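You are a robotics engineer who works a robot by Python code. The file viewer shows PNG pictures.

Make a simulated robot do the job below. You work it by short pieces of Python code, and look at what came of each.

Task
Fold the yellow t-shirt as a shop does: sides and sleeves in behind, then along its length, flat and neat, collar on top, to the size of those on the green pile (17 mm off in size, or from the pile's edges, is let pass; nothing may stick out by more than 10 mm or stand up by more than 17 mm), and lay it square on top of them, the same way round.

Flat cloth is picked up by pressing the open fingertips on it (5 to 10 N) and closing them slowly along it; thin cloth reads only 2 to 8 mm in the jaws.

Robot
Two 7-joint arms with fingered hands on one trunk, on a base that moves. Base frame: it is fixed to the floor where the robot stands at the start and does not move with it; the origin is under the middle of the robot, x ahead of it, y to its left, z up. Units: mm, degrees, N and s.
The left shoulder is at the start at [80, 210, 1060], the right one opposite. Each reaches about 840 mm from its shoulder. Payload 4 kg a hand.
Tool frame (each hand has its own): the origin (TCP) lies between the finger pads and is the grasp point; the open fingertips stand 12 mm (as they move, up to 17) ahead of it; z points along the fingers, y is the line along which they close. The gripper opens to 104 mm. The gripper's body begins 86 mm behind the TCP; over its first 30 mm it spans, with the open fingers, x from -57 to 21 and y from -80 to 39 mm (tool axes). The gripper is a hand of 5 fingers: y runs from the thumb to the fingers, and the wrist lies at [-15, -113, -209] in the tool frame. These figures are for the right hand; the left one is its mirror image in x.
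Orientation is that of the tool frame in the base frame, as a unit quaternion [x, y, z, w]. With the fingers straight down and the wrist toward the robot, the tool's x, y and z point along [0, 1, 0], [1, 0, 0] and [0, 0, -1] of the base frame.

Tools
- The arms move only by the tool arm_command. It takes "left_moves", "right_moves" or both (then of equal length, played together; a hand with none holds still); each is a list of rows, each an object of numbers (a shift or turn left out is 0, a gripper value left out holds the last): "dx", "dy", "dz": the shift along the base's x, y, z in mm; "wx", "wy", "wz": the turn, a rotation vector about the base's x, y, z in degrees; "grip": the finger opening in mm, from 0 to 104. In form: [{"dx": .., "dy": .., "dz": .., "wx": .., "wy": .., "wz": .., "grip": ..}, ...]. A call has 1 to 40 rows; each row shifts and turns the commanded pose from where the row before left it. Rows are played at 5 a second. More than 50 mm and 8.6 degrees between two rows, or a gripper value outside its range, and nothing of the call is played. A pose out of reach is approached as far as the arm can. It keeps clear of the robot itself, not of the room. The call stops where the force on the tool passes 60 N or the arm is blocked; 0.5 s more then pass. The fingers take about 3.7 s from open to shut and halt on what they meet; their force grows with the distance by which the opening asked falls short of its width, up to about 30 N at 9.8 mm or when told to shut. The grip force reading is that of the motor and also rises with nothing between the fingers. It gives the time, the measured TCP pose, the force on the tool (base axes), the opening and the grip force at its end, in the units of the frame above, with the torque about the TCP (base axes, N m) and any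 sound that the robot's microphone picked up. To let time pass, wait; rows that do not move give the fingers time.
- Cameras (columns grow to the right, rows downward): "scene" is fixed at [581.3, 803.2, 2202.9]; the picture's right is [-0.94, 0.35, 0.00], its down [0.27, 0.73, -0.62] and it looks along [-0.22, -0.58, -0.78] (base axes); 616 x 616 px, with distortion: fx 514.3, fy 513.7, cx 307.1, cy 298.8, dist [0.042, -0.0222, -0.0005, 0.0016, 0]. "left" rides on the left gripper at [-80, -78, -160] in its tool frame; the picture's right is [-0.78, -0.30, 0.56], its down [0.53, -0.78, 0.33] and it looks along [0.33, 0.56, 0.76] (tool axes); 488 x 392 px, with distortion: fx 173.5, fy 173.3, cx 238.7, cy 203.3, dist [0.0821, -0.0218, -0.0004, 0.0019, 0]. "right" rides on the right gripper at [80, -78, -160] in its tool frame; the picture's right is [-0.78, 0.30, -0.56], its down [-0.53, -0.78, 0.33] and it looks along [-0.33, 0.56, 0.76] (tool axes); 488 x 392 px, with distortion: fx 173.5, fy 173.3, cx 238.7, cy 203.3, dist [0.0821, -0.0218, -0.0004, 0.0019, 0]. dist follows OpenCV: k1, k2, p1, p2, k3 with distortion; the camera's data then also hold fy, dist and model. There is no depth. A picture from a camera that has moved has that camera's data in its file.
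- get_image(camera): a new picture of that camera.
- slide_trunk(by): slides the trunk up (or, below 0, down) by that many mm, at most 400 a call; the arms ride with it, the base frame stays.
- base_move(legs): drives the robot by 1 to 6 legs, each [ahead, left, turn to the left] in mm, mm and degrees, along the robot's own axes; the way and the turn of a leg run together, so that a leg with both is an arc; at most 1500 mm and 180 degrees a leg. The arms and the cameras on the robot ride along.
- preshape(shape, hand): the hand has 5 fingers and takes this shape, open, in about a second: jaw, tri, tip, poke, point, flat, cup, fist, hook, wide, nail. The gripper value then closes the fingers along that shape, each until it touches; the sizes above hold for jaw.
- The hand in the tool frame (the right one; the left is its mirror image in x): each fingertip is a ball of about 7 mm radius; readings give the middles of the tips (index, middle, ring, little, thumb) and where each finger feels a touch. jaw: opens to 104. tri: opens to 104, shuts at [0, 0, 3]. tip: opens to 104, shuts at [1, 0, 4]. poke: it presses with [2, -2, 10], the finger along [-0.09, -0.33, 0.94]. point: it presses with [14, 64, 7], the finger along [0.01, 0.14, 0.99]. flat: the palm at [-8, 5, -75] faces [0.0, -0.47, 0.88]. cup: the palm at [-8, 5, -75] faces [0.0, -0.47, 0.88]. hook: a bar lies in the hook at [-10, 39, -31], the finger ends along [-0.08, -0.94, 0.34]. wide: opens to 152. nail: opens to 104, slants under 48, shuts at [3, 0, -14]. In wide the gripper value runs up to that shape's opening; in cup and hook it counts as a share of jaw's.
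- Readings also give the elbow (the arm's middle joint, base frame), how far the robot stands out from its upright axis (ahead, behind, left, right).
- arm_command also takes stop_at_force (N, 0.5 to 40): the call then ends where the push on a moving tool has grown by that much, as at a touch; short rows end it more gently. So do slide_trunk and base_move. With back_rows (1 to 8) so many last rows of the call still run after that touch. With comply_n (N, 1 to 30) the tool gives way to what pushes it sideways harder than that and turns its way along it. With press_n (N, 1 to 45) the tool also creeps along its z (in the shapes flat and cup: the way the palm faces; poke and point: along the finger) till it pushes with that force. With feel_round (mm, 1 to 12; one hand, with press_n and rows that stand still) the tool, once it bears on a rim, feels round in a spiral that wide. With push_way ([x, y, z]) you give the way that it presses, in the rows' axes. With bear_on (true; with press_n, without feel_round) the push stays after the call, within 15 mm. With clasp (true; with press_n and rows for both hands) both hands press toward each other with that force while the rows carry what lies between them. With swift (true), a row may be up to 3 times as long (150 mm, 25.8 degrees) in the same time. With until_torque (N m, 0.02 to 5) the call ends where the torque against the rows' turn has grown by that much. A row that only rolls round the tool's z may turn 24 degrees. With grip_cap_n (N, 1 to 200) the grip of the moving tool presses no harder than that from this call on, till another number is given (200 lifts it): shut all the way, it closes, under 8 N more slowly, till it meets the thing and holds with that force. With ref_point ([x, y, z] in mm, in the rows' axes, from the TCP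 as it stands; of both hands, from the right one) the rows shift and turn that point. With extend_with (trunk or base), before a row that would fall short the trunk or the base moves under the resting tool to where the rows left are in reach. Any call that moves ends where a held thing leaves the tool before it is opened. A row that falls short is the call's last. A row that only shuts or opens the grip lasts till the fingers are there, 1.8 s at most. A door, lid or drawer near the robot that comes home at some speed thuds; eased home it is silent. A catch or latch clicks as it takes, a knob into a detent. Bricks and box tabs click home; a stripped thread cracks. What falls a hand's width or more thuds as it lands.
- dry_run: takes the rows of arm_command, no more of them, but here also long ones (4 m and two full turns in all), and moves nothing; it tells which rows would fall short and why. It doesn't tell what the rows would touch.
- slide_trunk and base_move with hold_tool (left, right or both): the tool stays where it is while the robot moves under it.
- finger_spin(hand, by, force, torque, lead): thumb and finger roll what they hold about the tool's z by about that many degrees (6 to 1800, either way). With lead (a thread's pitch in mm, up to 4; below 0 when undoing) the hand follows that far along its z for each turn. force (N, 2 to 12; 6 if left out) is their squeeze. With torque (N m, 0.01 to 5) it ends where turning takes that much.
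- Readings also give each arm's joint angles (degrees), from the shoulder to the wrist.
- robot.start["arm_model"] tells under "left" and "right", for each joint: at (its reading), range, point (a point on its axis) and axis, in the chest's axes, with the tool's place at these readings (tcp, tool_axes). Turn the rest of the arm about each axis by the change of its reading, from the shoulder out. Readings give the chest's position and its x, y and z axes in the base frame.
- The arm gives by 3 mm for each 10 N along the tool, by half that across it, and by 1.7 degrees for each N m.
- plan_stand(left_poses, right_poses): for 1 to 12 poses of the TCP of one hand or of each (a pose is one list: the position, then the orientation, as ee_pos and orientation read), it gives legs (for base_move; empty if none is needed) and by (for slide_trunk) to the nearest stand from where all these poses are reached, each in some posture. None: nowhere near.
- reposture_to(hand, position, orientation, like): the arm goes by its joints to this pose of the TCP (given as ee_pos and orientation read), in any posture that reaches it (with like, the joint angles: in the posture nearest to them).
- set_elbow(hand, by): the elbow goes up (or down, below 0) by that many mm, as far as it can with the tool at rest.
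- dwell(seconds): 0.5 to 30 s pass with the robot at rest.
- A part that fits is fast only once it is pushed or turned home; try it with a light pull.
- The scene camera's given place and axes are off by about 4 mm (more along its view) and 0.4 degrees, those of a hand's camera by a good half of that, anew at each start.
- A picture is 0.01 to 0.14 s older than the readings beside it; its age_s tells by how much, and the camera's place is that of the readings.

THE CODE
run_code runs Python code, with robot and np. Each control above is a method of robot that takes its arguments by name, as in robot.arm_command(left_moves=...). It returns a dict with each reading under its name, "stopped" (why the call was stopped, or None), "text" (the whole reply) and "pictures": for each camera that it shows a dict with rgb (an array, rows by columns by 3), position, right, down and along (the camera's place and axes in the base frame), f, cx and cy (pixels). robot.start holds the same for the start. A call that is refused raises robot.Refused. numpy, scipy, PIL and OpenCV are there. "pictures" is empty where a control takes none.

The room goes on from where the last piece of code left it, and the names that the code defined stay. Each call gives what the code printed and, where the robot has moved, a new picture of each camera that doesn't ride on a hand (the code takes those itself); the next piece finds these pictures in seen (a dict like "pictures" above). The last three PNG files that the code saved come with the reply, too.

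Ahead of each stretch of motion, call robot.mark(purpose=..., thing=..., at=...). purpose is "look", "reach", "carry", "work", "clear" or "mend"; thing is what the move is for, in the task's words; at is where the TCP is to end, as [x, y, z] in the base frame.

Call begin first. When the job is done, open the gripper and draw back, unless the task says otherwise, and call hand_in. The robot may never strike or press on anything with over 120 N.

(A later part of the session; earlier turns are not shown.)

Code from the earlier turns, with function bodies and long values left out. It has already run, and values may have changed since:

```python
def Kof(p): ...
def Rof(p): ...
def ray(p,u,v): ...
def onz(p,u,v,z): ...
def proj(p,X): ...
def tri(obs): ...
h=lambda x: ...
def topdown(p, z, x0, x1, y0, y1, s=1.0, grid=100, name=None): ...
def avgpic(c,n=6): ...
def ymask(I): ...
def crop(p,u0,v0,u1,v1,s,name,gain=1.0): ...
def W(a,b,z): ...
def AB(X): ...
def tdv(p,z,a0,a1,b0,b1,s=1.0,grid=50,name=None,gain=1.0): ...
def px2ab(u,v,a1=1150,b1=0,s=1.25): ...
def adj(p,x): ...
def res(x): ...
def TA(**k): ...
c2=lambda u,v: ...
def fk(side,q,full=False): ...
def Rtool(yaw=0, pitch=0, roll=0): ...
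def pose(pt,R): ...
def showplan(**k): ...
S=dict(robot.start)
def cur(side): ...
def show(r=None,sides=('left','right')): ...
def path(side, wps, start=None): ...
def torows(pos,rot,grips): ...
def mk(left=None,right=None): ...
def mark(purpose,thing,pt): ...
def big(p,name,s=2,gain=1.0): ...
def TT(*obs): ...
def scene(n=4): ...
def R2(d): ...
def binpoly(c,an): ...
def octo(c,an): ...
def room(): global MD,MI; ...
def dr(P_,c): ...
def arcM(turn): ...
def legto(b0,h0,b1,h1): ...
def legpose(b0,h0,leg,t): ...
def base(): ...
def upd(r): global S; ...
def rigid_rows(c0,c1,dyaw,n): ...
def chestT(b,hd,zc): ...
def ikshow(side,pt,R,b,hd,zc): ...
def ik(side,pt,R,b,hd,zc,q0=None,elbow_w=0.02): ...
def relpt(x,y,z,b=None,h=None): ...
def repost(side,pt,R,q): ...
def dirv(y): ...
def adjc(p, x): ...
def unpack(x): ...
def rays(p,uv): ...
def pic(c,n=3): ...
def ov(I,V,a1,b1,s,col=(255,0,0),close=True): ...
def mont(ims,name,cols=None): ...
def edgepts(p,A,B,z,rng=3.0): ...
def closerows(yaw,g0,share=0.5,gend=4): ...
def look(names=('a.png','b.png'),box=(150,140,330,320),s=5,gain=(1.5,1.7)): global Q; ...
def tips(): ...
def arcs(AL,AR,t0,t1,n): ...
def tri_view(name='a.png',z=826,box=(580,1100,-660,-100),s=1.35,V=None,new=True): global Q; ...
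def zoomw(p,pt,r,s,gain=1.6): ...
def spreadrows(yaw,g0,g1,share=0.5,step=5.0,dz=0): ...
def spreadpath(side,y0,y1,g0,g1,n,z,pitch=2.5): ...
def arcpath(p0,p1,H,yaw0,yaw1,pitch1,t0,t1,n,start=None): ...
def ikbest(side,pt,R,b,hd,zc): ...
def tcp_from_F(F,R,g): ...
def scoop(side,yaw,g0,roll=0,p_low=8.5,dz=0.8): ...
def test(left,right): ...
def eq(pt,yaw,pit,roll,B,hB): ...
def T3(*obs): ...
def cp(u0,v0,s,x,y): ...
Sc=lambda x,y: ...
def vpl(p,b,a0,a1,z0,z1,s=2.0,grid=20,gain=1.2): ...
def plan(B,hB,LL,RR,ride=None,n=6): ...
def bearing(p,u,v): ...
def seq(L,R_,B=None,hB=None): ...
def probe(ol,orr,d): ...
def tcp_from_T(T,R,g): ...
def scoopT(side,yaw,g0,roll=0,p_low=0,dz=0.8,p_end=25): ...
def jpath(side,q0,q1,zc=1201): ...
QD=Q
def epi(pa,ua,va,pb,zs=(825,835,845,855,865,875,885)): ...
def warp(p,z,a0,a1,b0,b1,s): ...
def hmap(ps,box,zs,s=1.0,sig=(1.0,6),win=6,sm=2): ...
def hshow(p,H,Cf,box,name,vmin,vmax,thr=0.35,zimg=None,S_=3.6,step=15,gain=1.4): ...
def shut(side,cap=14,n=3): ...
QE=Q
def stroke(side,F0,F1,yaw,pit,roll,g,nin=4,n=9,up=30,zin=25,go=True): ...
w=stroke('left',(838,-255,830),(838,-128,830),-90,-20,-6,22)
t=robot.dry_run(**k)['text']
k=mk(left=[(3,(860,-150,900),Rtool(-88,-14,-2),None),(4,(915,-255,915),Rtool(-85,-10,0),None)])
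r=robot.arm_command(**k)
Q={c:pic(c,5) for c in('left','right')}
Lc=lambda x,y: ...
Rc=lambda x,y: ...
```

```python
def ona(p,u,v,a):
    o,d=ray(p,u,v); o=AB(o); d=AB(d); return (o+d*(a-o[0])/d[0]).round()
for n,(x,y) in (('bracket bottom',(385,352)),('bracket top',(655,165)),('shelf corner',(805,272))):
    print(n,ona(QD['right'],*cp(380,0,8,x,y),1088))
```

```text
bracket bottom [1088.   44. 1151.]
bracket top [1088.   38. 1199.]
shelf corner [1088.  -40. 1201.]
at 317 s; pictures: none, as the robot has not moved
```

```python
Rg=Rtool(-62,0,0)
mark('mend','far hem corner of the yellow t-shirt',(900,-208,840))
k=mk(left=[(4,(901,-210,880),Rg,30),(4,(900,-208,839.5),Rg,None)]); print(robot.dry_run(**k)['text'][:100])
r=robot.arm_command(**k); show(r,('left',))
shut('left'); tips()
Q={c:pic(c,3) for c in('left','right')}
crop(Q['left'],190,170,360,340,6,'a.png',1.6); crop(Q['right'],260,50,360,150,9,'b.png',1.7)
```

```text
left_moves 8 max step 18.8 6.3
every row is in reach
left fingertips at the last pose, as now bent (base frame): [[930.0, 57.0, 836
stopped: None t 319.3
left tcp [ 900.6 -207.5  839.7] z_ax [ 0.  0. -1.] y_ax [ 0.47 -0.88  0.  ] F [-0.5 -1.2 -0.6] open 28.4 gf 0.0 elbow [ 679.   85. 1207.] q [45.8, 89.0, -121.4, 87.0, 119.1, -25.8, -42.6]
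base [ 402. -351.] -0.4 chest z 1201.5
stopped: None t 321.4
left tcp [ 900.3 -207.6  839. ] z_ax [ 0.  0. -1.] y_ax [ 0.47 -0.88  0.  ] F [-0.3 -0.9 -0.2] open 0.0 gf 13.4 elbow [ 679.   85. 1206.] q [45.8, 88.9, -121.5, 87.0, 119.0, -25.7, -42.6]
base [ 402. -351.] -0.4 chest z 1201.5
left [[-7.1, 4.6, 4.9], [12.0, 1.9, 4.6], [27.8, -0.9, 0.9], [42.4, 2.5, -11.6], [-1.0, -7.3, 4.6]] None
right [[5.9, 9.9, 3.9], [-11.3, 8.9, 2.5], [-27.9, 5.2, 0.7], [-42.9, 6.5, -12.3], [1.2, -2.4, -0.2]] None
at 321 s; pictures: scene, a.png, b.png
```

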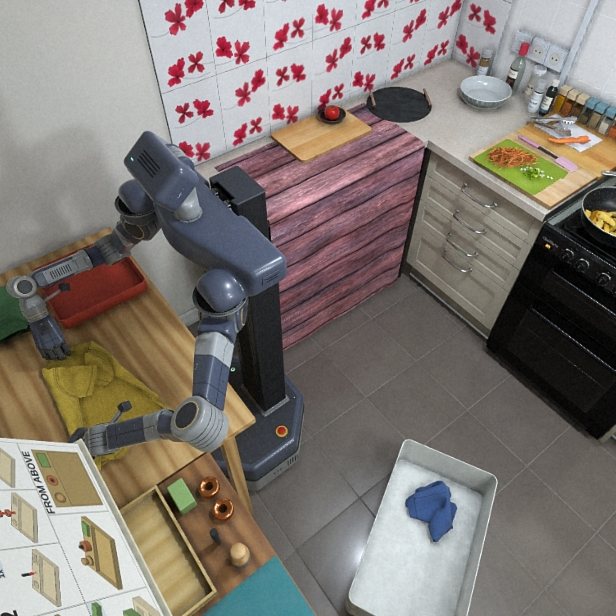

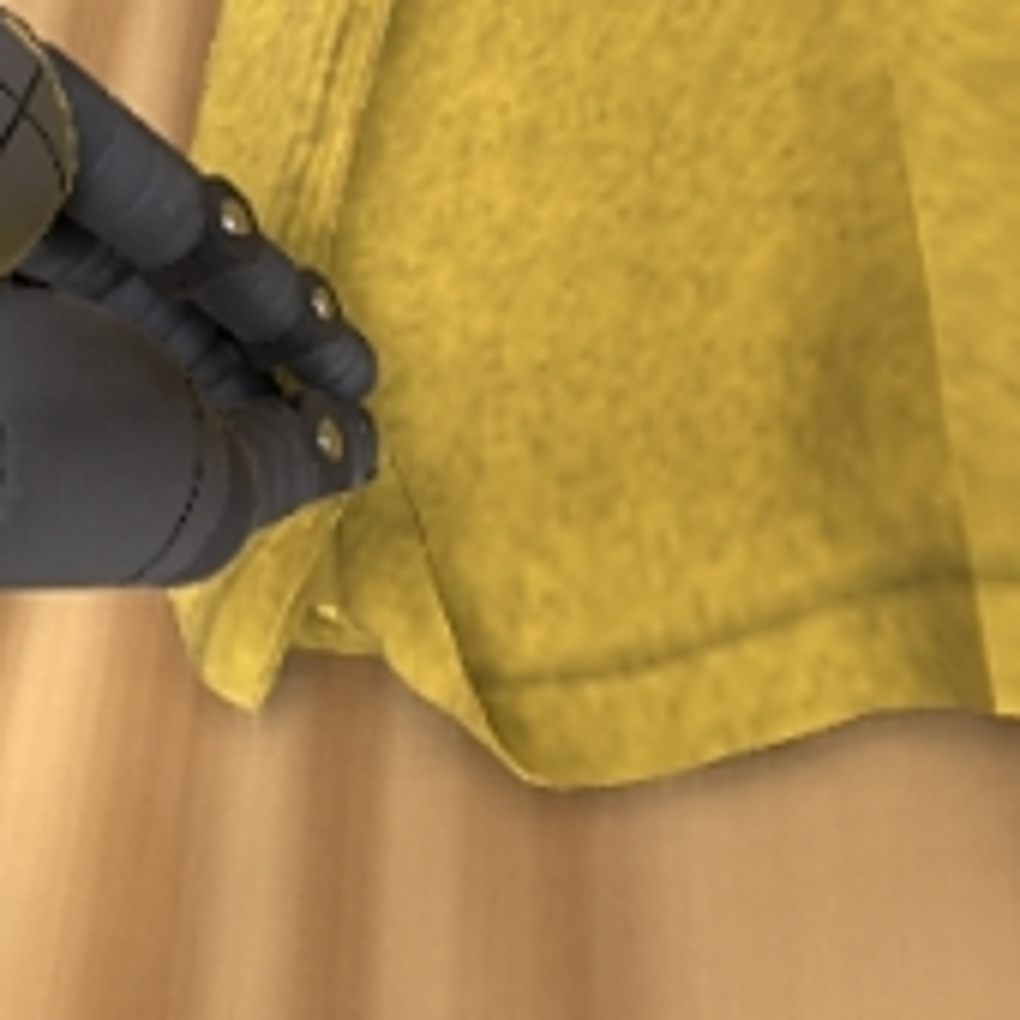

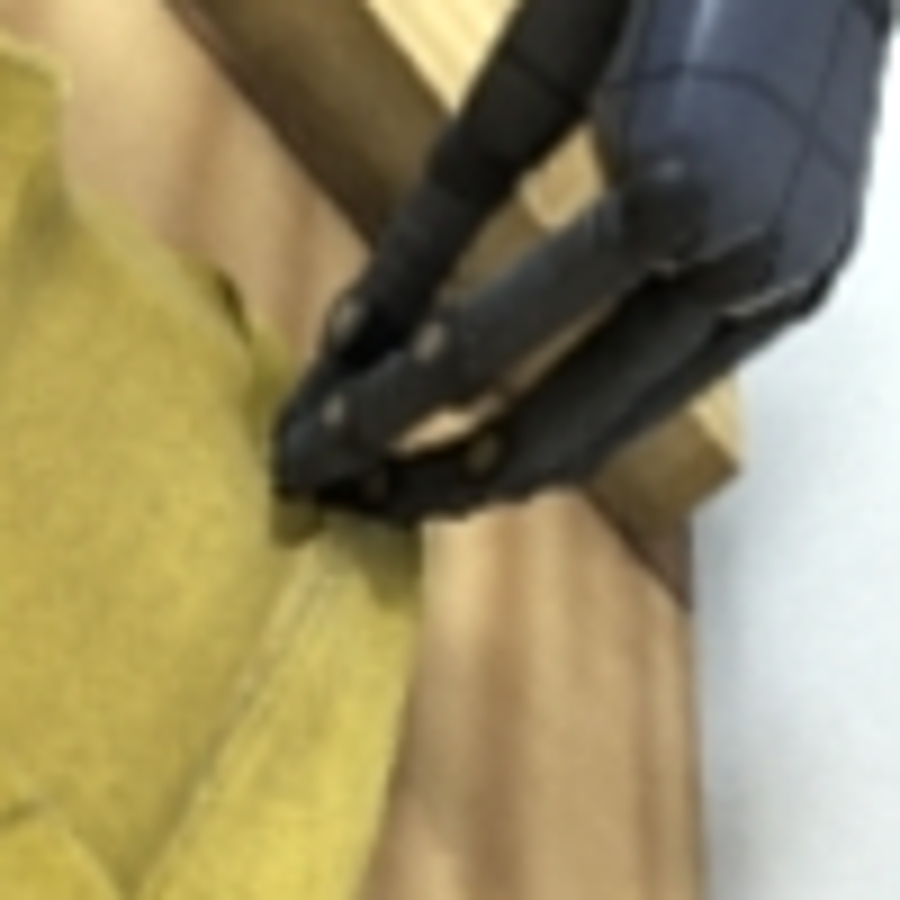

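```python
mark('mend','far hem corner of the yellow t-shirt',(998,-166,842))
k=mk(left=[(3,(918,-192,878),Rtool(-58,3,2),None),(6,(998,-166,845),Rtool(-45,10,5),None)]); print(robot.dry_run(**k)['text'][:100])
r=robot.arm_command(**k); show(r)
tri_view('a.png',z=828,box=(660,1040,-620,-110),s=1.5)
big(Q['left'],'b.png',3,1.4)
```

```text
left_moves 9 max step 22.7 2.4
every row is in reach
left fingertips at the last pose, as now bent (base frame): [[1004.0, 134.0, 8
stopped: None t 323.7
left tcp [ 998.4 -166.3  845. ] z_ax [ 0.18 -0.06 -0.98] y_ax [ 0.68 -0.71  0.17] F [-1.  -2.1 -1.3] open 0.0 gf 14.0 elbow [ 676.   88. 1182.] q [46.5, 84.9, -119.0, 76.1, 119.3, -15.5, -40.1]
right tcp [ 842.3 -569.6  837.9] z_ax [ 0. -0. -1.] y_ax [ 0.07  1.   -0.  ] F [ 0.   1.4 -0.1] open 6.8 gf 14.1 elbow [ 560. -745.  975.] q [60.5, 43.3, -68.0, 85.2, 76.1, -90.6, -72.5]
base [ 402. -351.] -0.4 chest z 1198.6
at 324 s; pictures: scene, a.png, b.png
```

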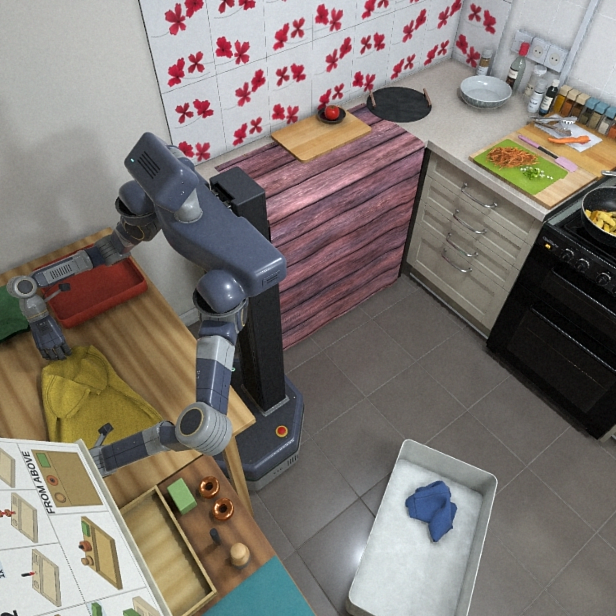

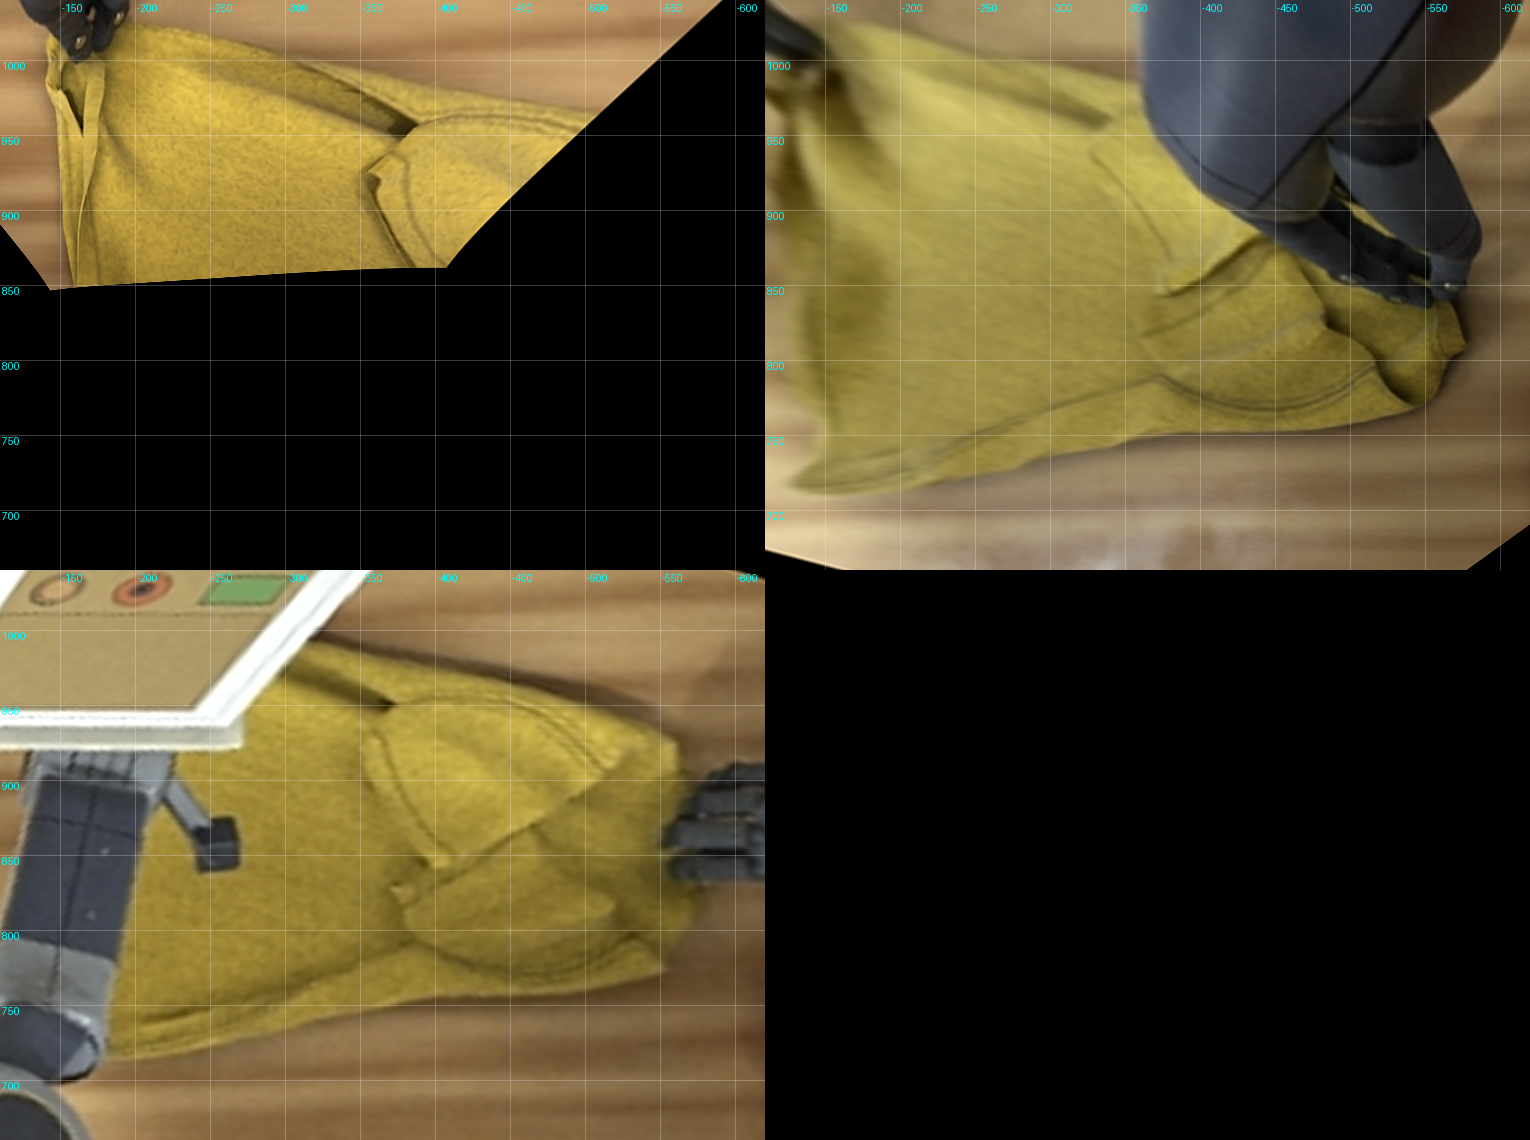

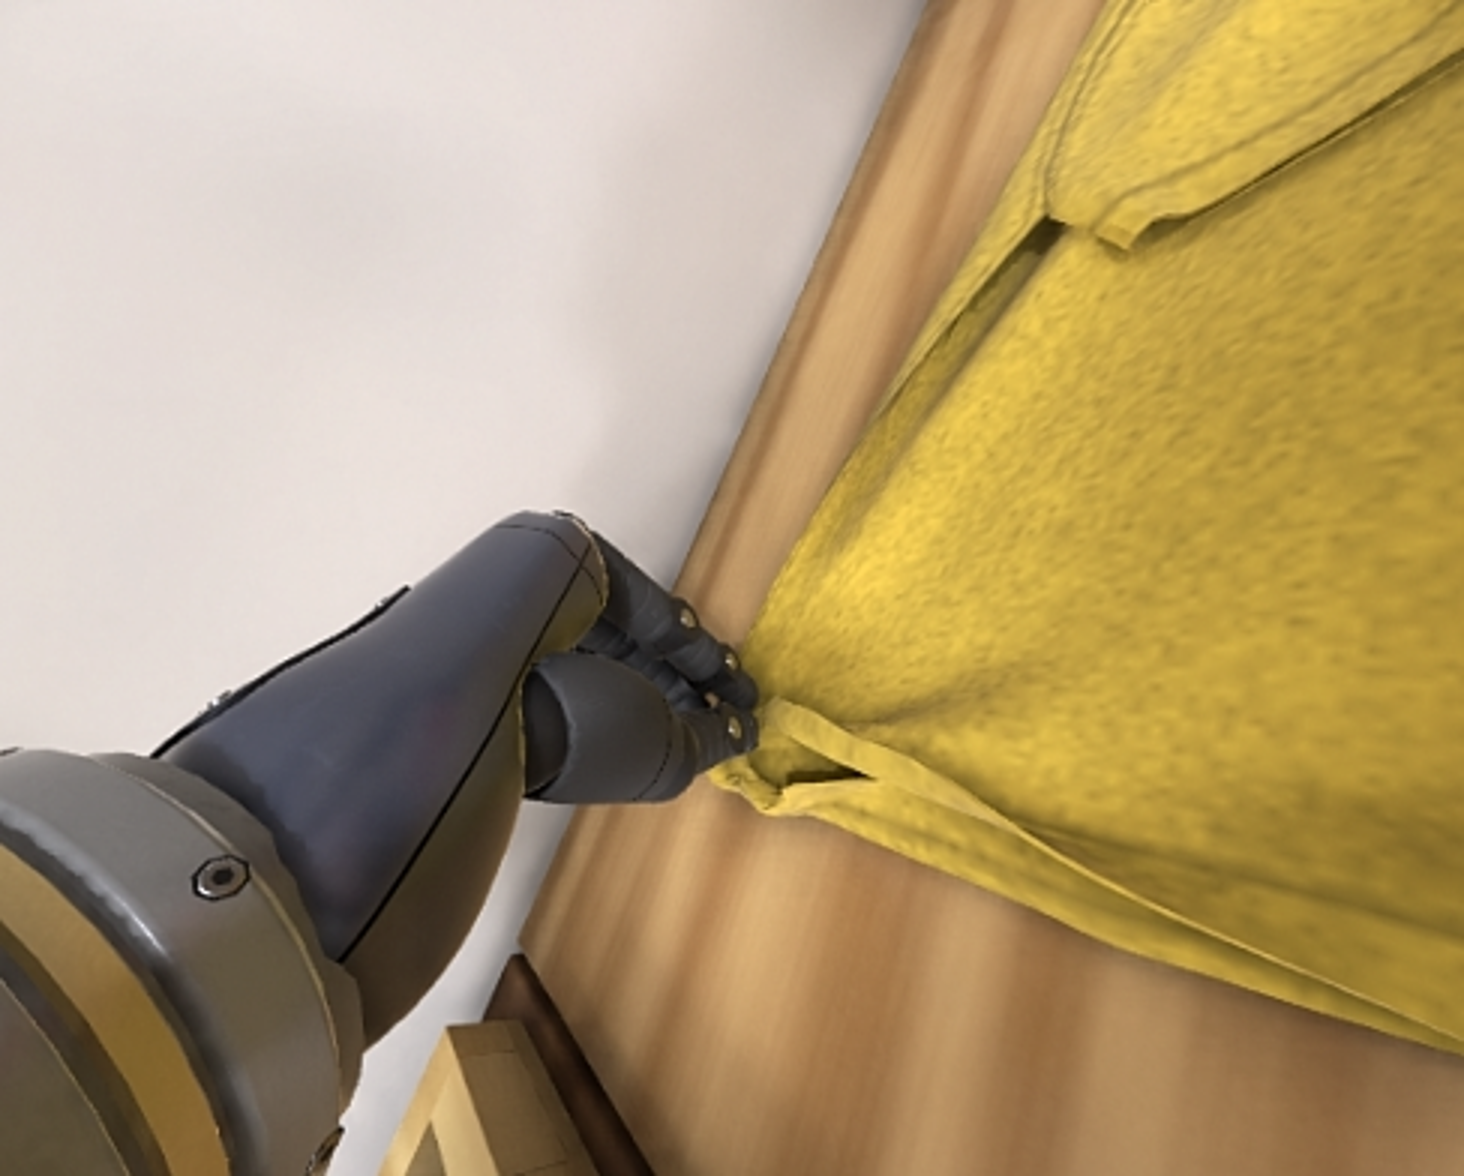

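```python
k=mk(left=[(2,(998,-166,836),Rtool(-45,6,3),None),(3,(1000,-168,836),None,22),(3,(990,-175,878),Rtool(-50,0,2),None),(3,(965,-215,895),Rtool(-65,-8,0),None)]); print(robot.dry_run(**k)['text'][:100])
r=robot.arm_command(**k); show(r,('left',))
Q={c:pic(c,4) for c in('left','right')}
big(Q['left'],'a.png',3,1.4); tdv(Q['left'],828,860,1080,-330,-110,4,grid=20,gain=1.5,name='b.png'); crop(Q['right'],270,50,390,170,8,'c.png',1.6)
```

```text
left_moves 11 max step 20.8 5.7
every row is in reach
left fingertips at the last pose, as now bent (base frame): [[982.0, 79.0, 890
stopped: None t 327.8
left tcp [ 965.1 -215.4  895.5] z_ax [-0.06  0.13 -0.99] y_ax [ 0.42 -0.9  -0.14] F [-1.3 -0.2 -1.1] open 22.0 gf 0.1 elbow [ 721.   37. 1235.] q [33.4, 94.8, -115.0, 70.5, 124.6, -44.9, -43.2]
base [ 402. -351.] -0.4 chest z 1201.3
at 328 s; pictures: scene, a.png, b.png, c.png
```

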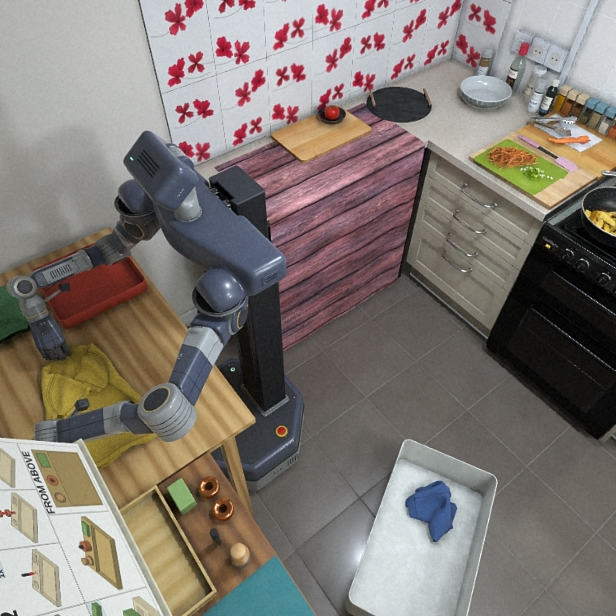

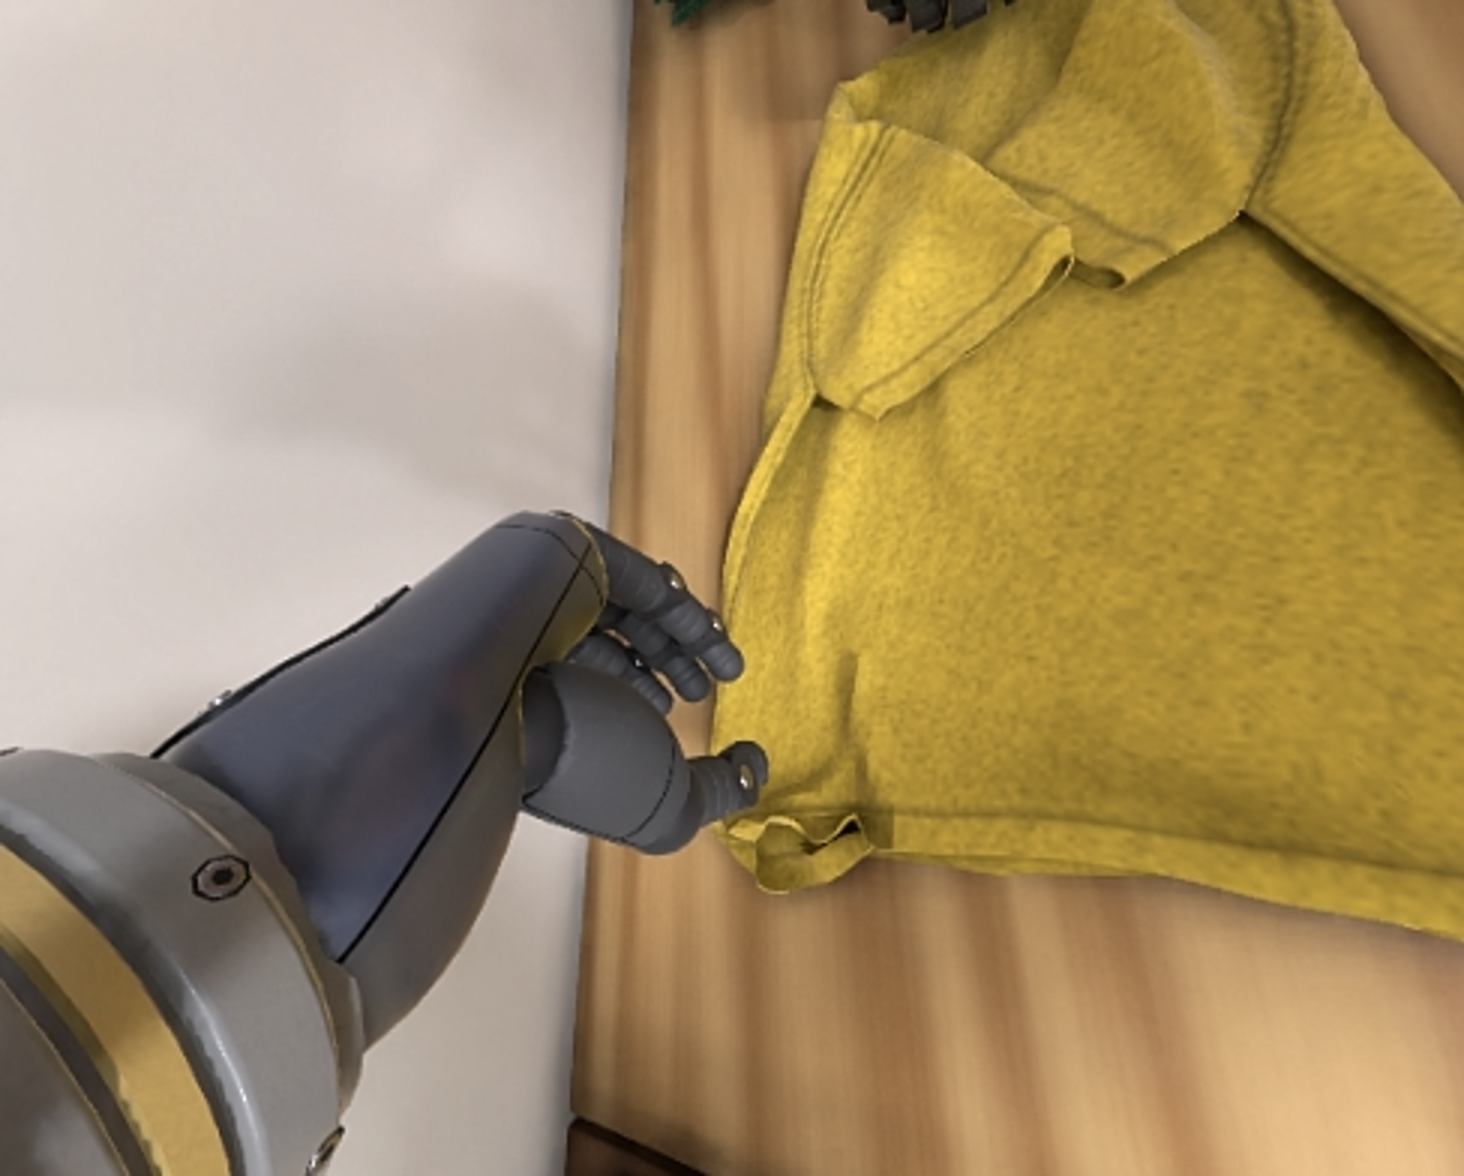

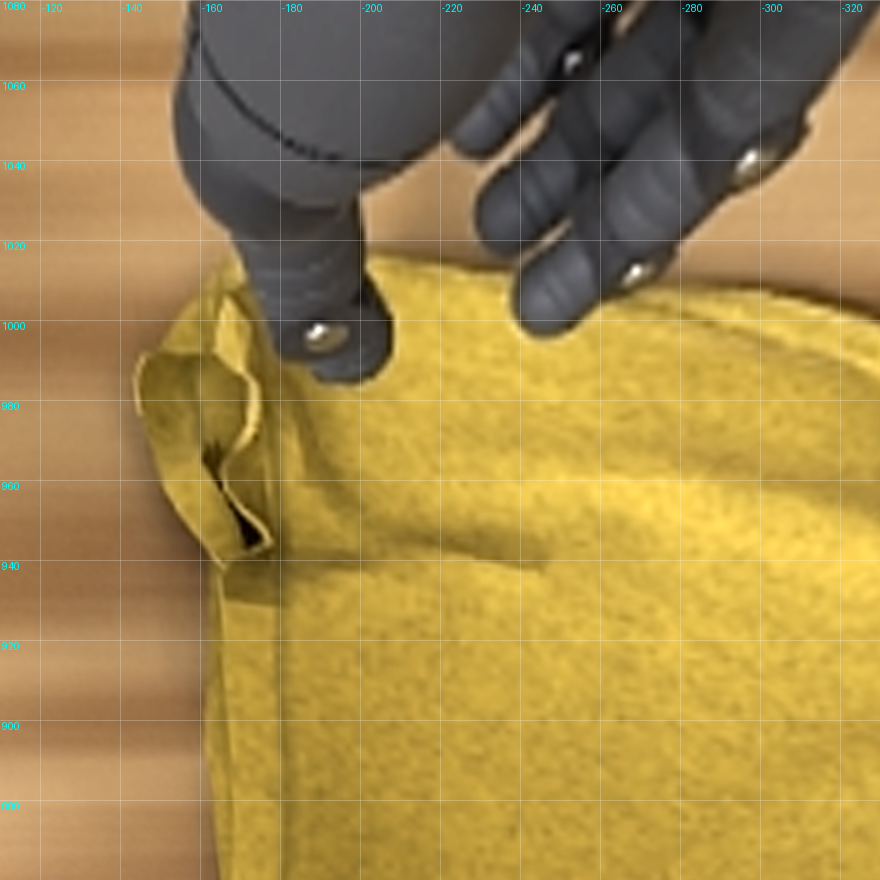

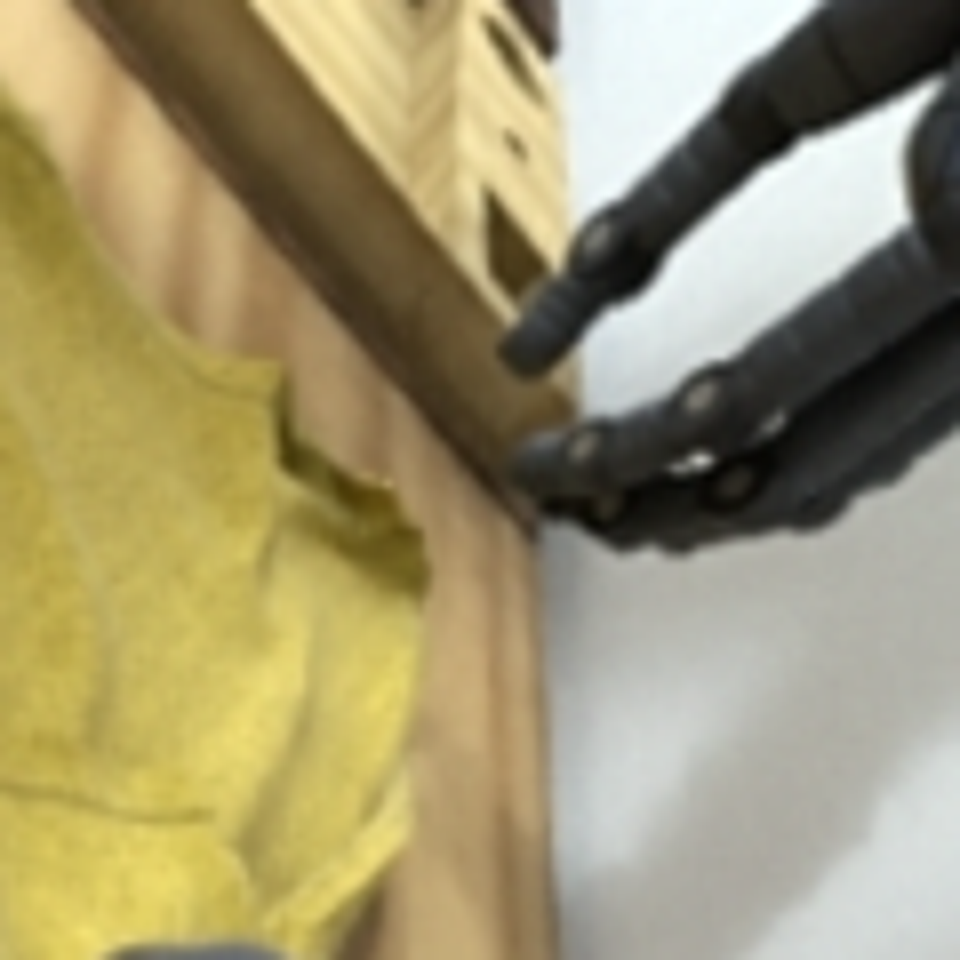

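```python
show()
tri_view('a.png',z=826,box=(660,1090,-640,-100),s=1.5)
big(Q['left'],'b.png',2,1.4); big(Q['right'],'c.png',2,1.5)
```

```text
left tcp [ 965.1 -215.4  895.5] z_ax [-0.06  0.13 -0.99] y_ax [ 0.42 -0.9  -0.14] F [-1.3 -0.2 -1.1] open 22.0 gf 0.1 elbow [ 721.   37. 1235.] q [33.4, 94.8, -115.0, 70.5, 124.6, -44.9, -43.2]
right tcp [ 842.3 -570.4  837.8] z_ax [ 0. -0. -1.] y_ax [ 0.07  1.   -0.  ] F [-0.5 -0.3 -0.5] open 6.8 gf 13.8 elbow [ 560. -744.  977.] q [60.6, 43.1, -68.2, 84.9, 75.9, -90.4, -72.8]
base [ 402. -351.] -0.4 chest z 1201.3
at 328 s; pictures: a.png, b.png, c.png
```

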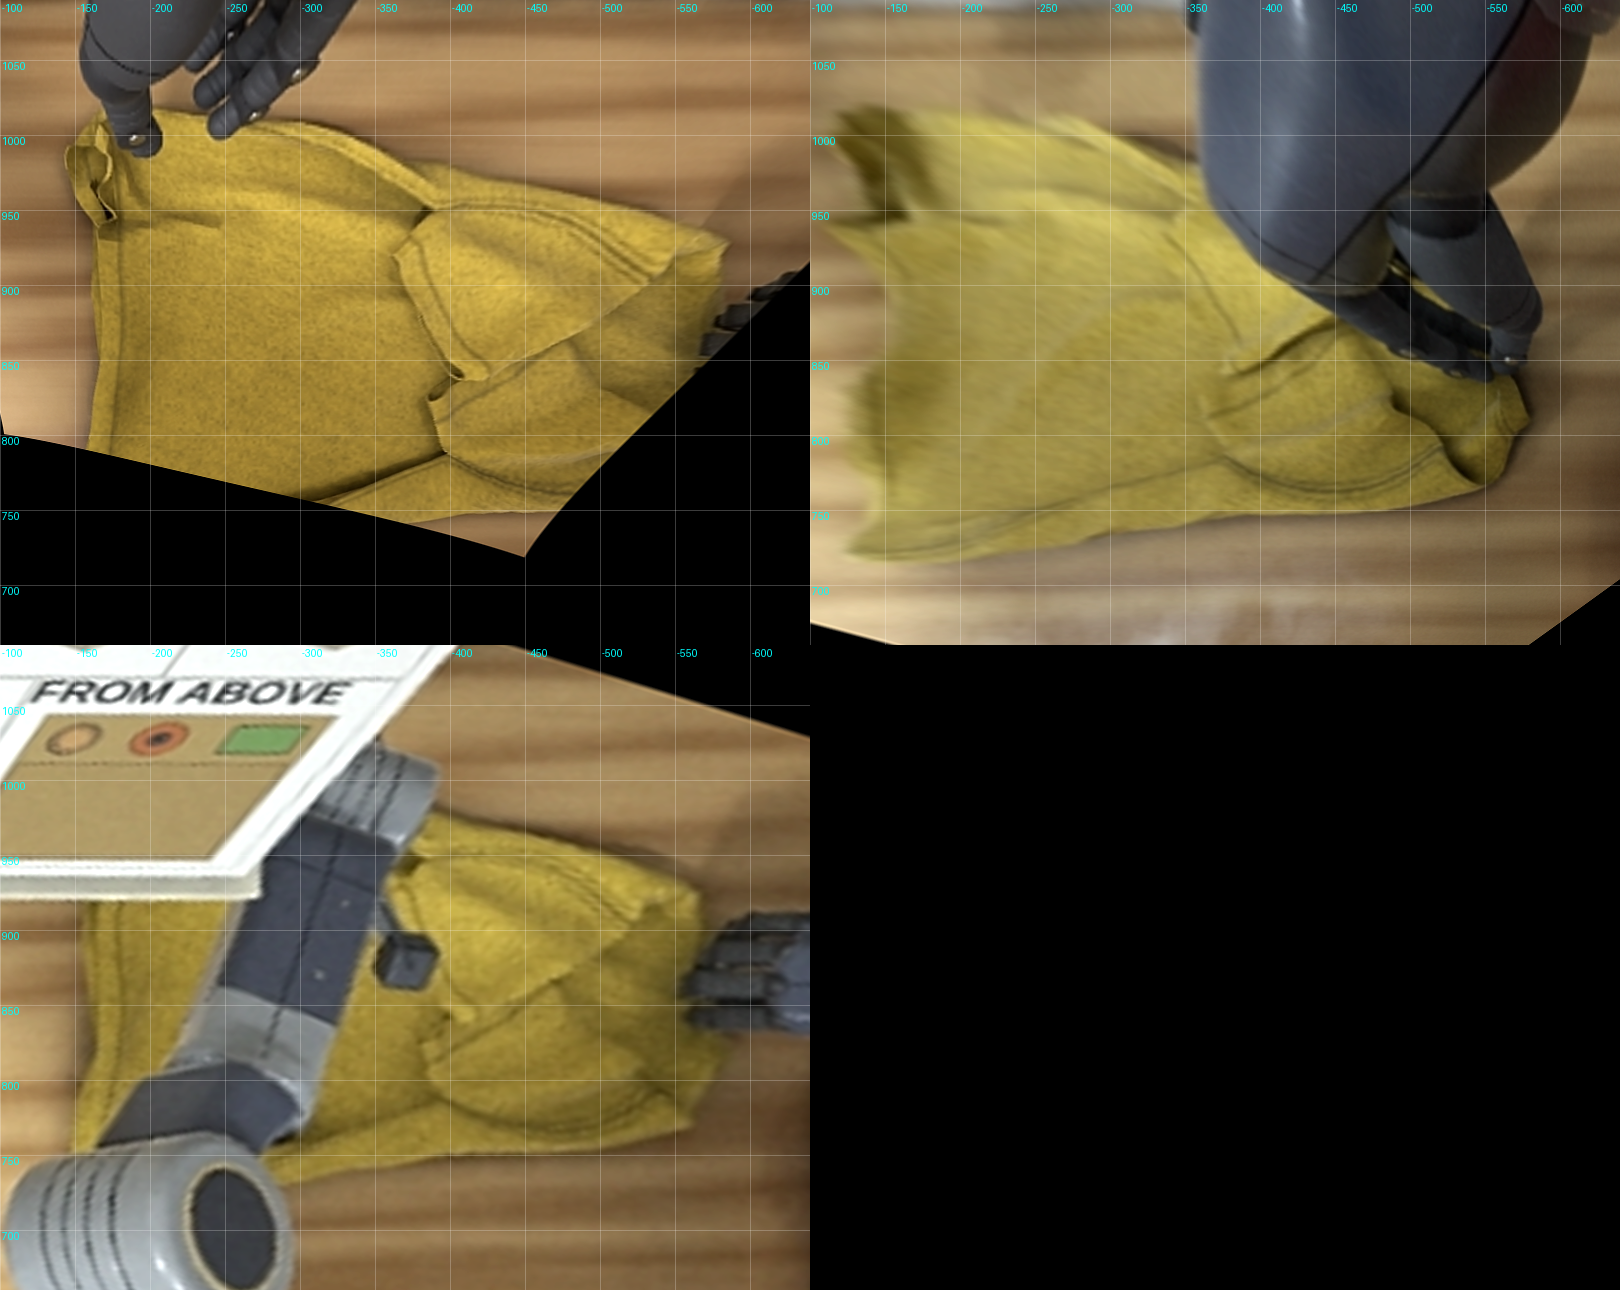

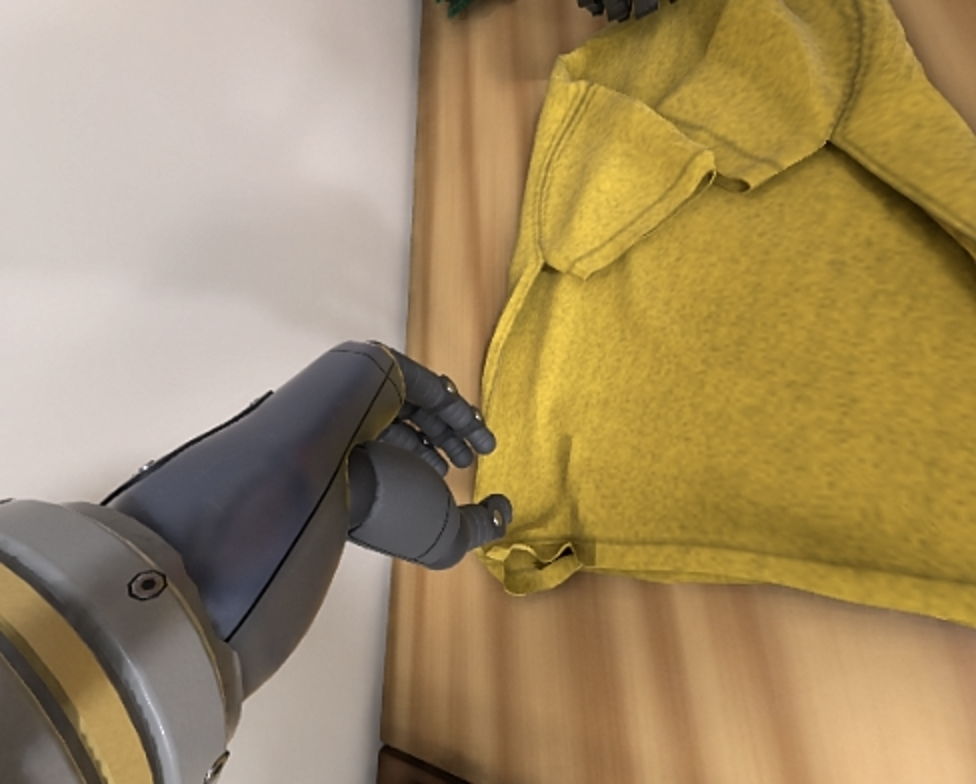

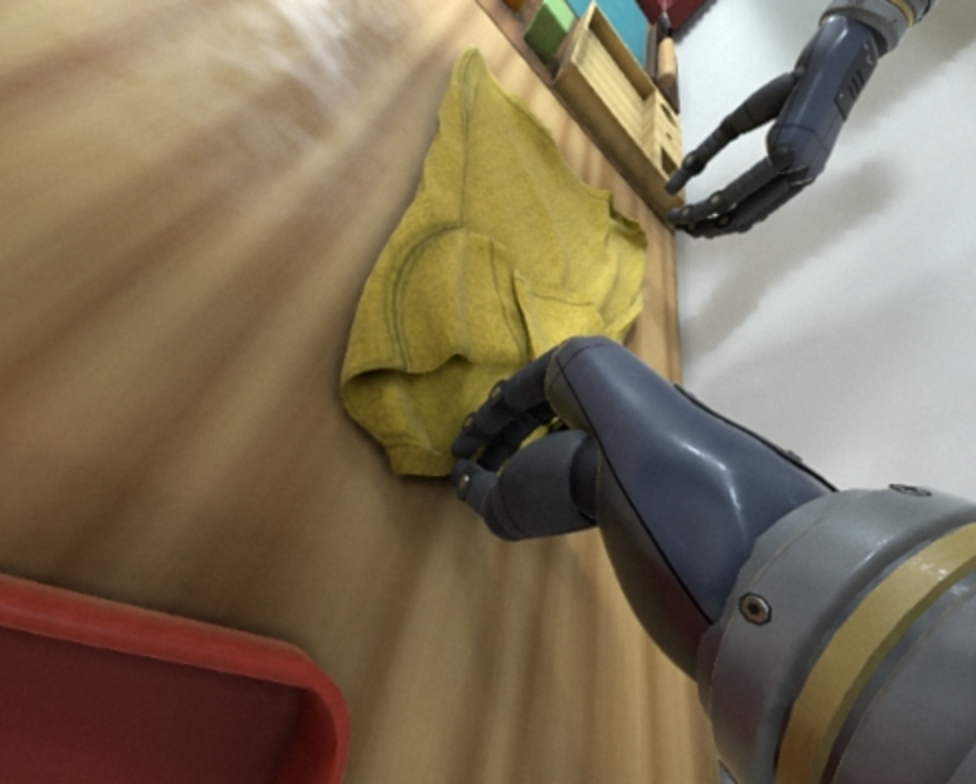

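```python
crop(Q['left'],220,240,320,320,10,'a.png',1.5)
crop(Q['right'],270,70,350,170,10,'b.png',1.6)
```

```text
at 328 s; pictures: a.png, b.png
```

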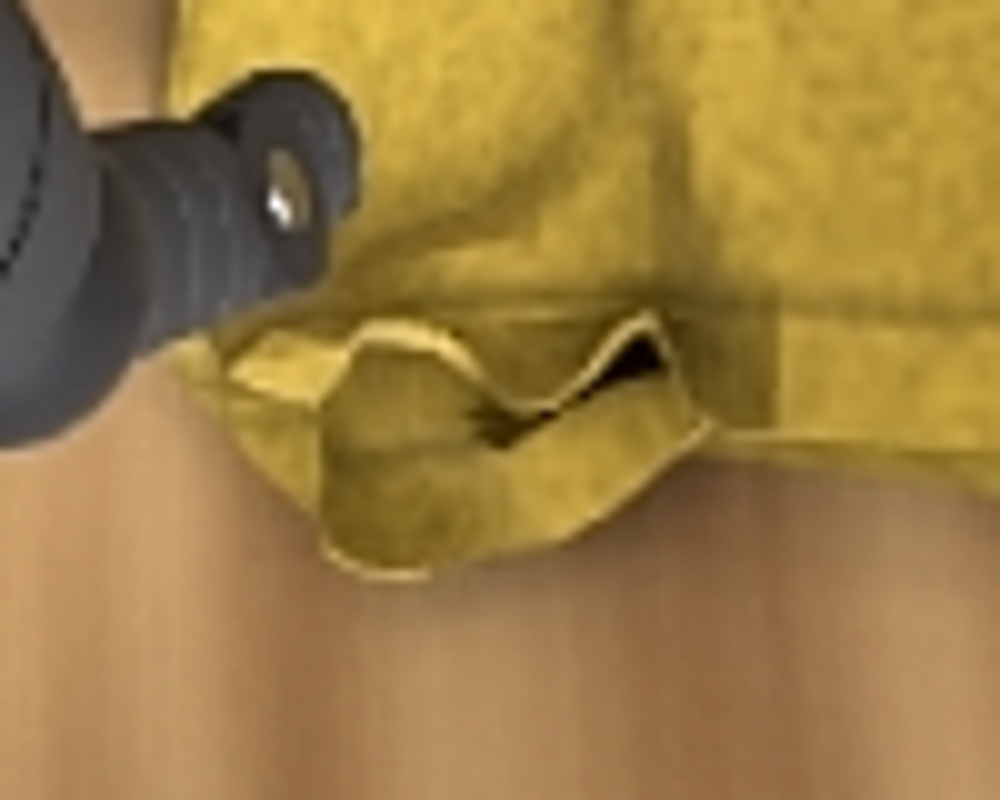

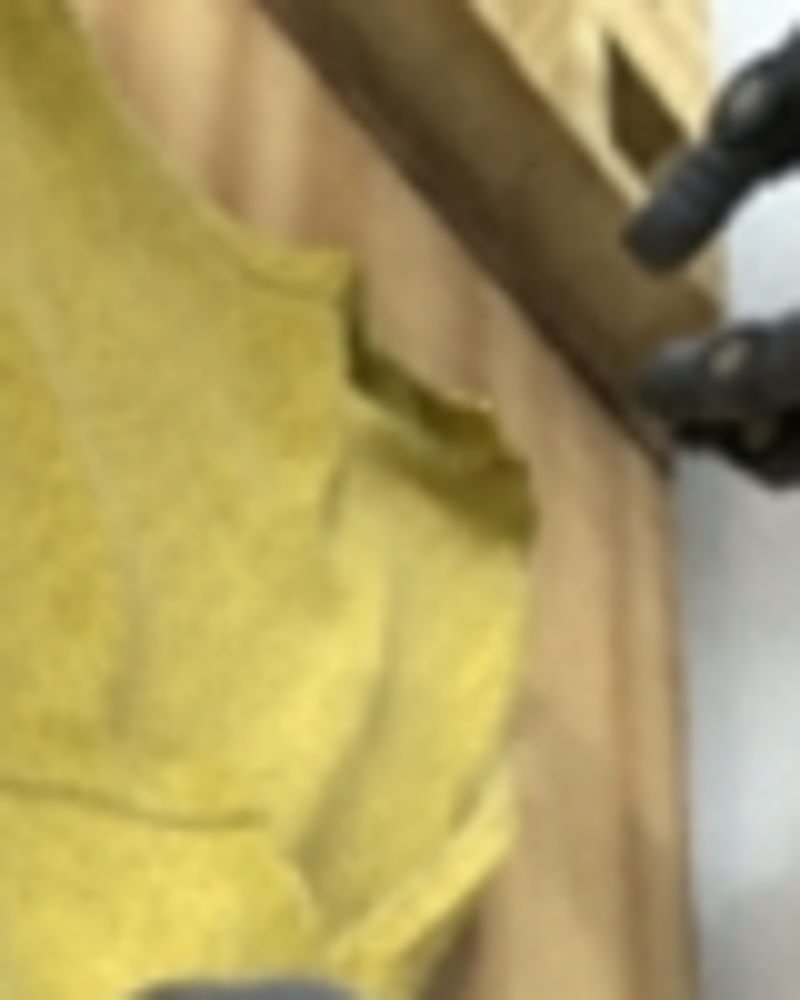

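```python
w=stroke('left',(956,-222,830),(956,-122,830),-88,-20,-6,22,nin=4,n=10,up=45)
for x in w: print(x[0],np.round(x[1]))
k=mk(left=w); print(robot.dry_run(**k)['text'][:900])
```

```text
4 [ 956. -217.  865.]
2 [ 956. -207.  840.]
10 [ 956. -107.  840.]
2 [ 956. -101.  885.]
left_moves 18 max step 29.2 6.8
every row is in reach
left fingertips at the last pose, as now bent (base frame): [[940.0, 176.0, 875.0], [956.0, 181.0, 873.0], [972.0, 186.0, 874.0], [989.0, 185.0, 884.0], [935.0, 211.0, 888.0]]
at 328 s; pictures: scene
```

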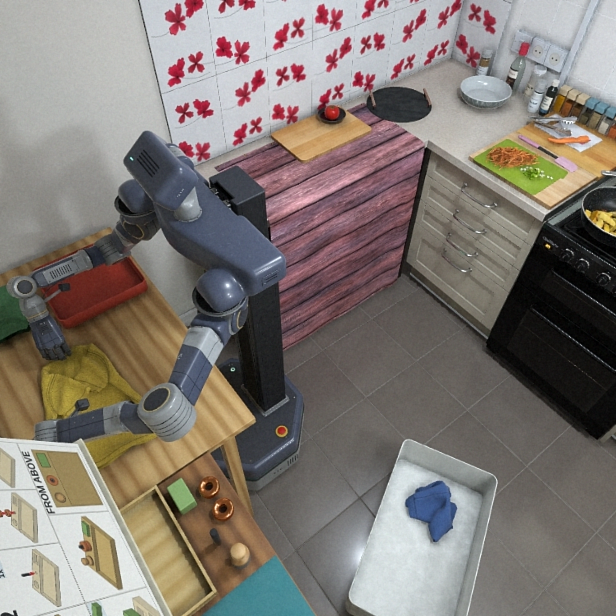

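```python
w=stroke('left',(956,-222,830),(956,-130,830),-88,-20,-6,22,nin=4,n=9,up=30)
q=np.array(S['left_joint angles'])
for x in w:
    r=ik('left',x[1],x[2],(402,-351),-0.4,1201,q0=q,elbow_w=0.0); q=r[0]
    wr=x[1]+AB(x[2]@np.array([15,-113,-209.]))
    print(np.round(x[1]),q.round(),'elbow',r[3].round(),'wrist',wr.round())
```

```text
[ 956. -217.  865.] [  19.   90. -118.   50.  128.  -67.  -66.] elbow [ 760.  -30. 1210.] wrist [ 995. -180. 1097.]
[ 956. -207.  840.] [  19.   86. -118.   48.  126.  -65.  -68.] elbow [ 759.  -27. 1192.] wrist [ 995. -170. 1072.]
[ 956. -115.  840.] [  29.   86. -118.   47.  126.  -69.  -78.] elbow [ 736.   18. 1191.] wrist [ 995.  -78. 1072.]
[ 956. -109.  870.] [  31.   88. -111.   49.  121.  -73.  -76.] elbow [ 728.   30. 1196.] wrist [ 995.  -72. 1102.]
at 328 s; pictures: none, as the robot has not moved
```

```python
w=stroke('left',(956,-222,830),(956,-136,830),-88,-23,-6,22,nin=4,n=9,up=18)
w.append((4,(950,-190,895),Rtool(-75,-12,0),None))
mark('work','yellow t-shirt',w[-1][1])
r=robot.arm_command(**mk(left=w)); show(r)
tri_view('a.png',z=826,box=(660,1090,-640,-100),s=1.5)
big(Q['left'],'b.png',2,1.4); crop(Q['right'],270,70,350,170,10,'c.png',1.6)
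```

```text
left_moves 21 max step 31.9 7.2
stopped: None t 332.5
left tcp [ 949.7 -189.8  895. ] z_ax [-0.06  0.2  -0.98] y_ax [ 0.25 -0.94 -0.21] F [-0.6  1.  -0.9] open 22.3 gf 0.1 elbow [ 716.   44. 1232.] q [35.0, 94.9, -113.5, 69.9, 124.6, -52.9, -53.4]
right tcp [ 842.5 -570.1  838.5] z_ax [ 0. -0. -1.] y_ax [ 0.07  1.   -0.  ] F [-0.8 -0.1  0.3] open 6.8 gf 13.9 elbow [ 561. -746.  977.] q [60.7, 43.7, -68.4, 85.2, 76.5, -90.4, -72.4]
base [ 402. -351.] -0.4 chest z 1198.9
at 333 s; pictures: scene, a.png, b.png, c.png
```

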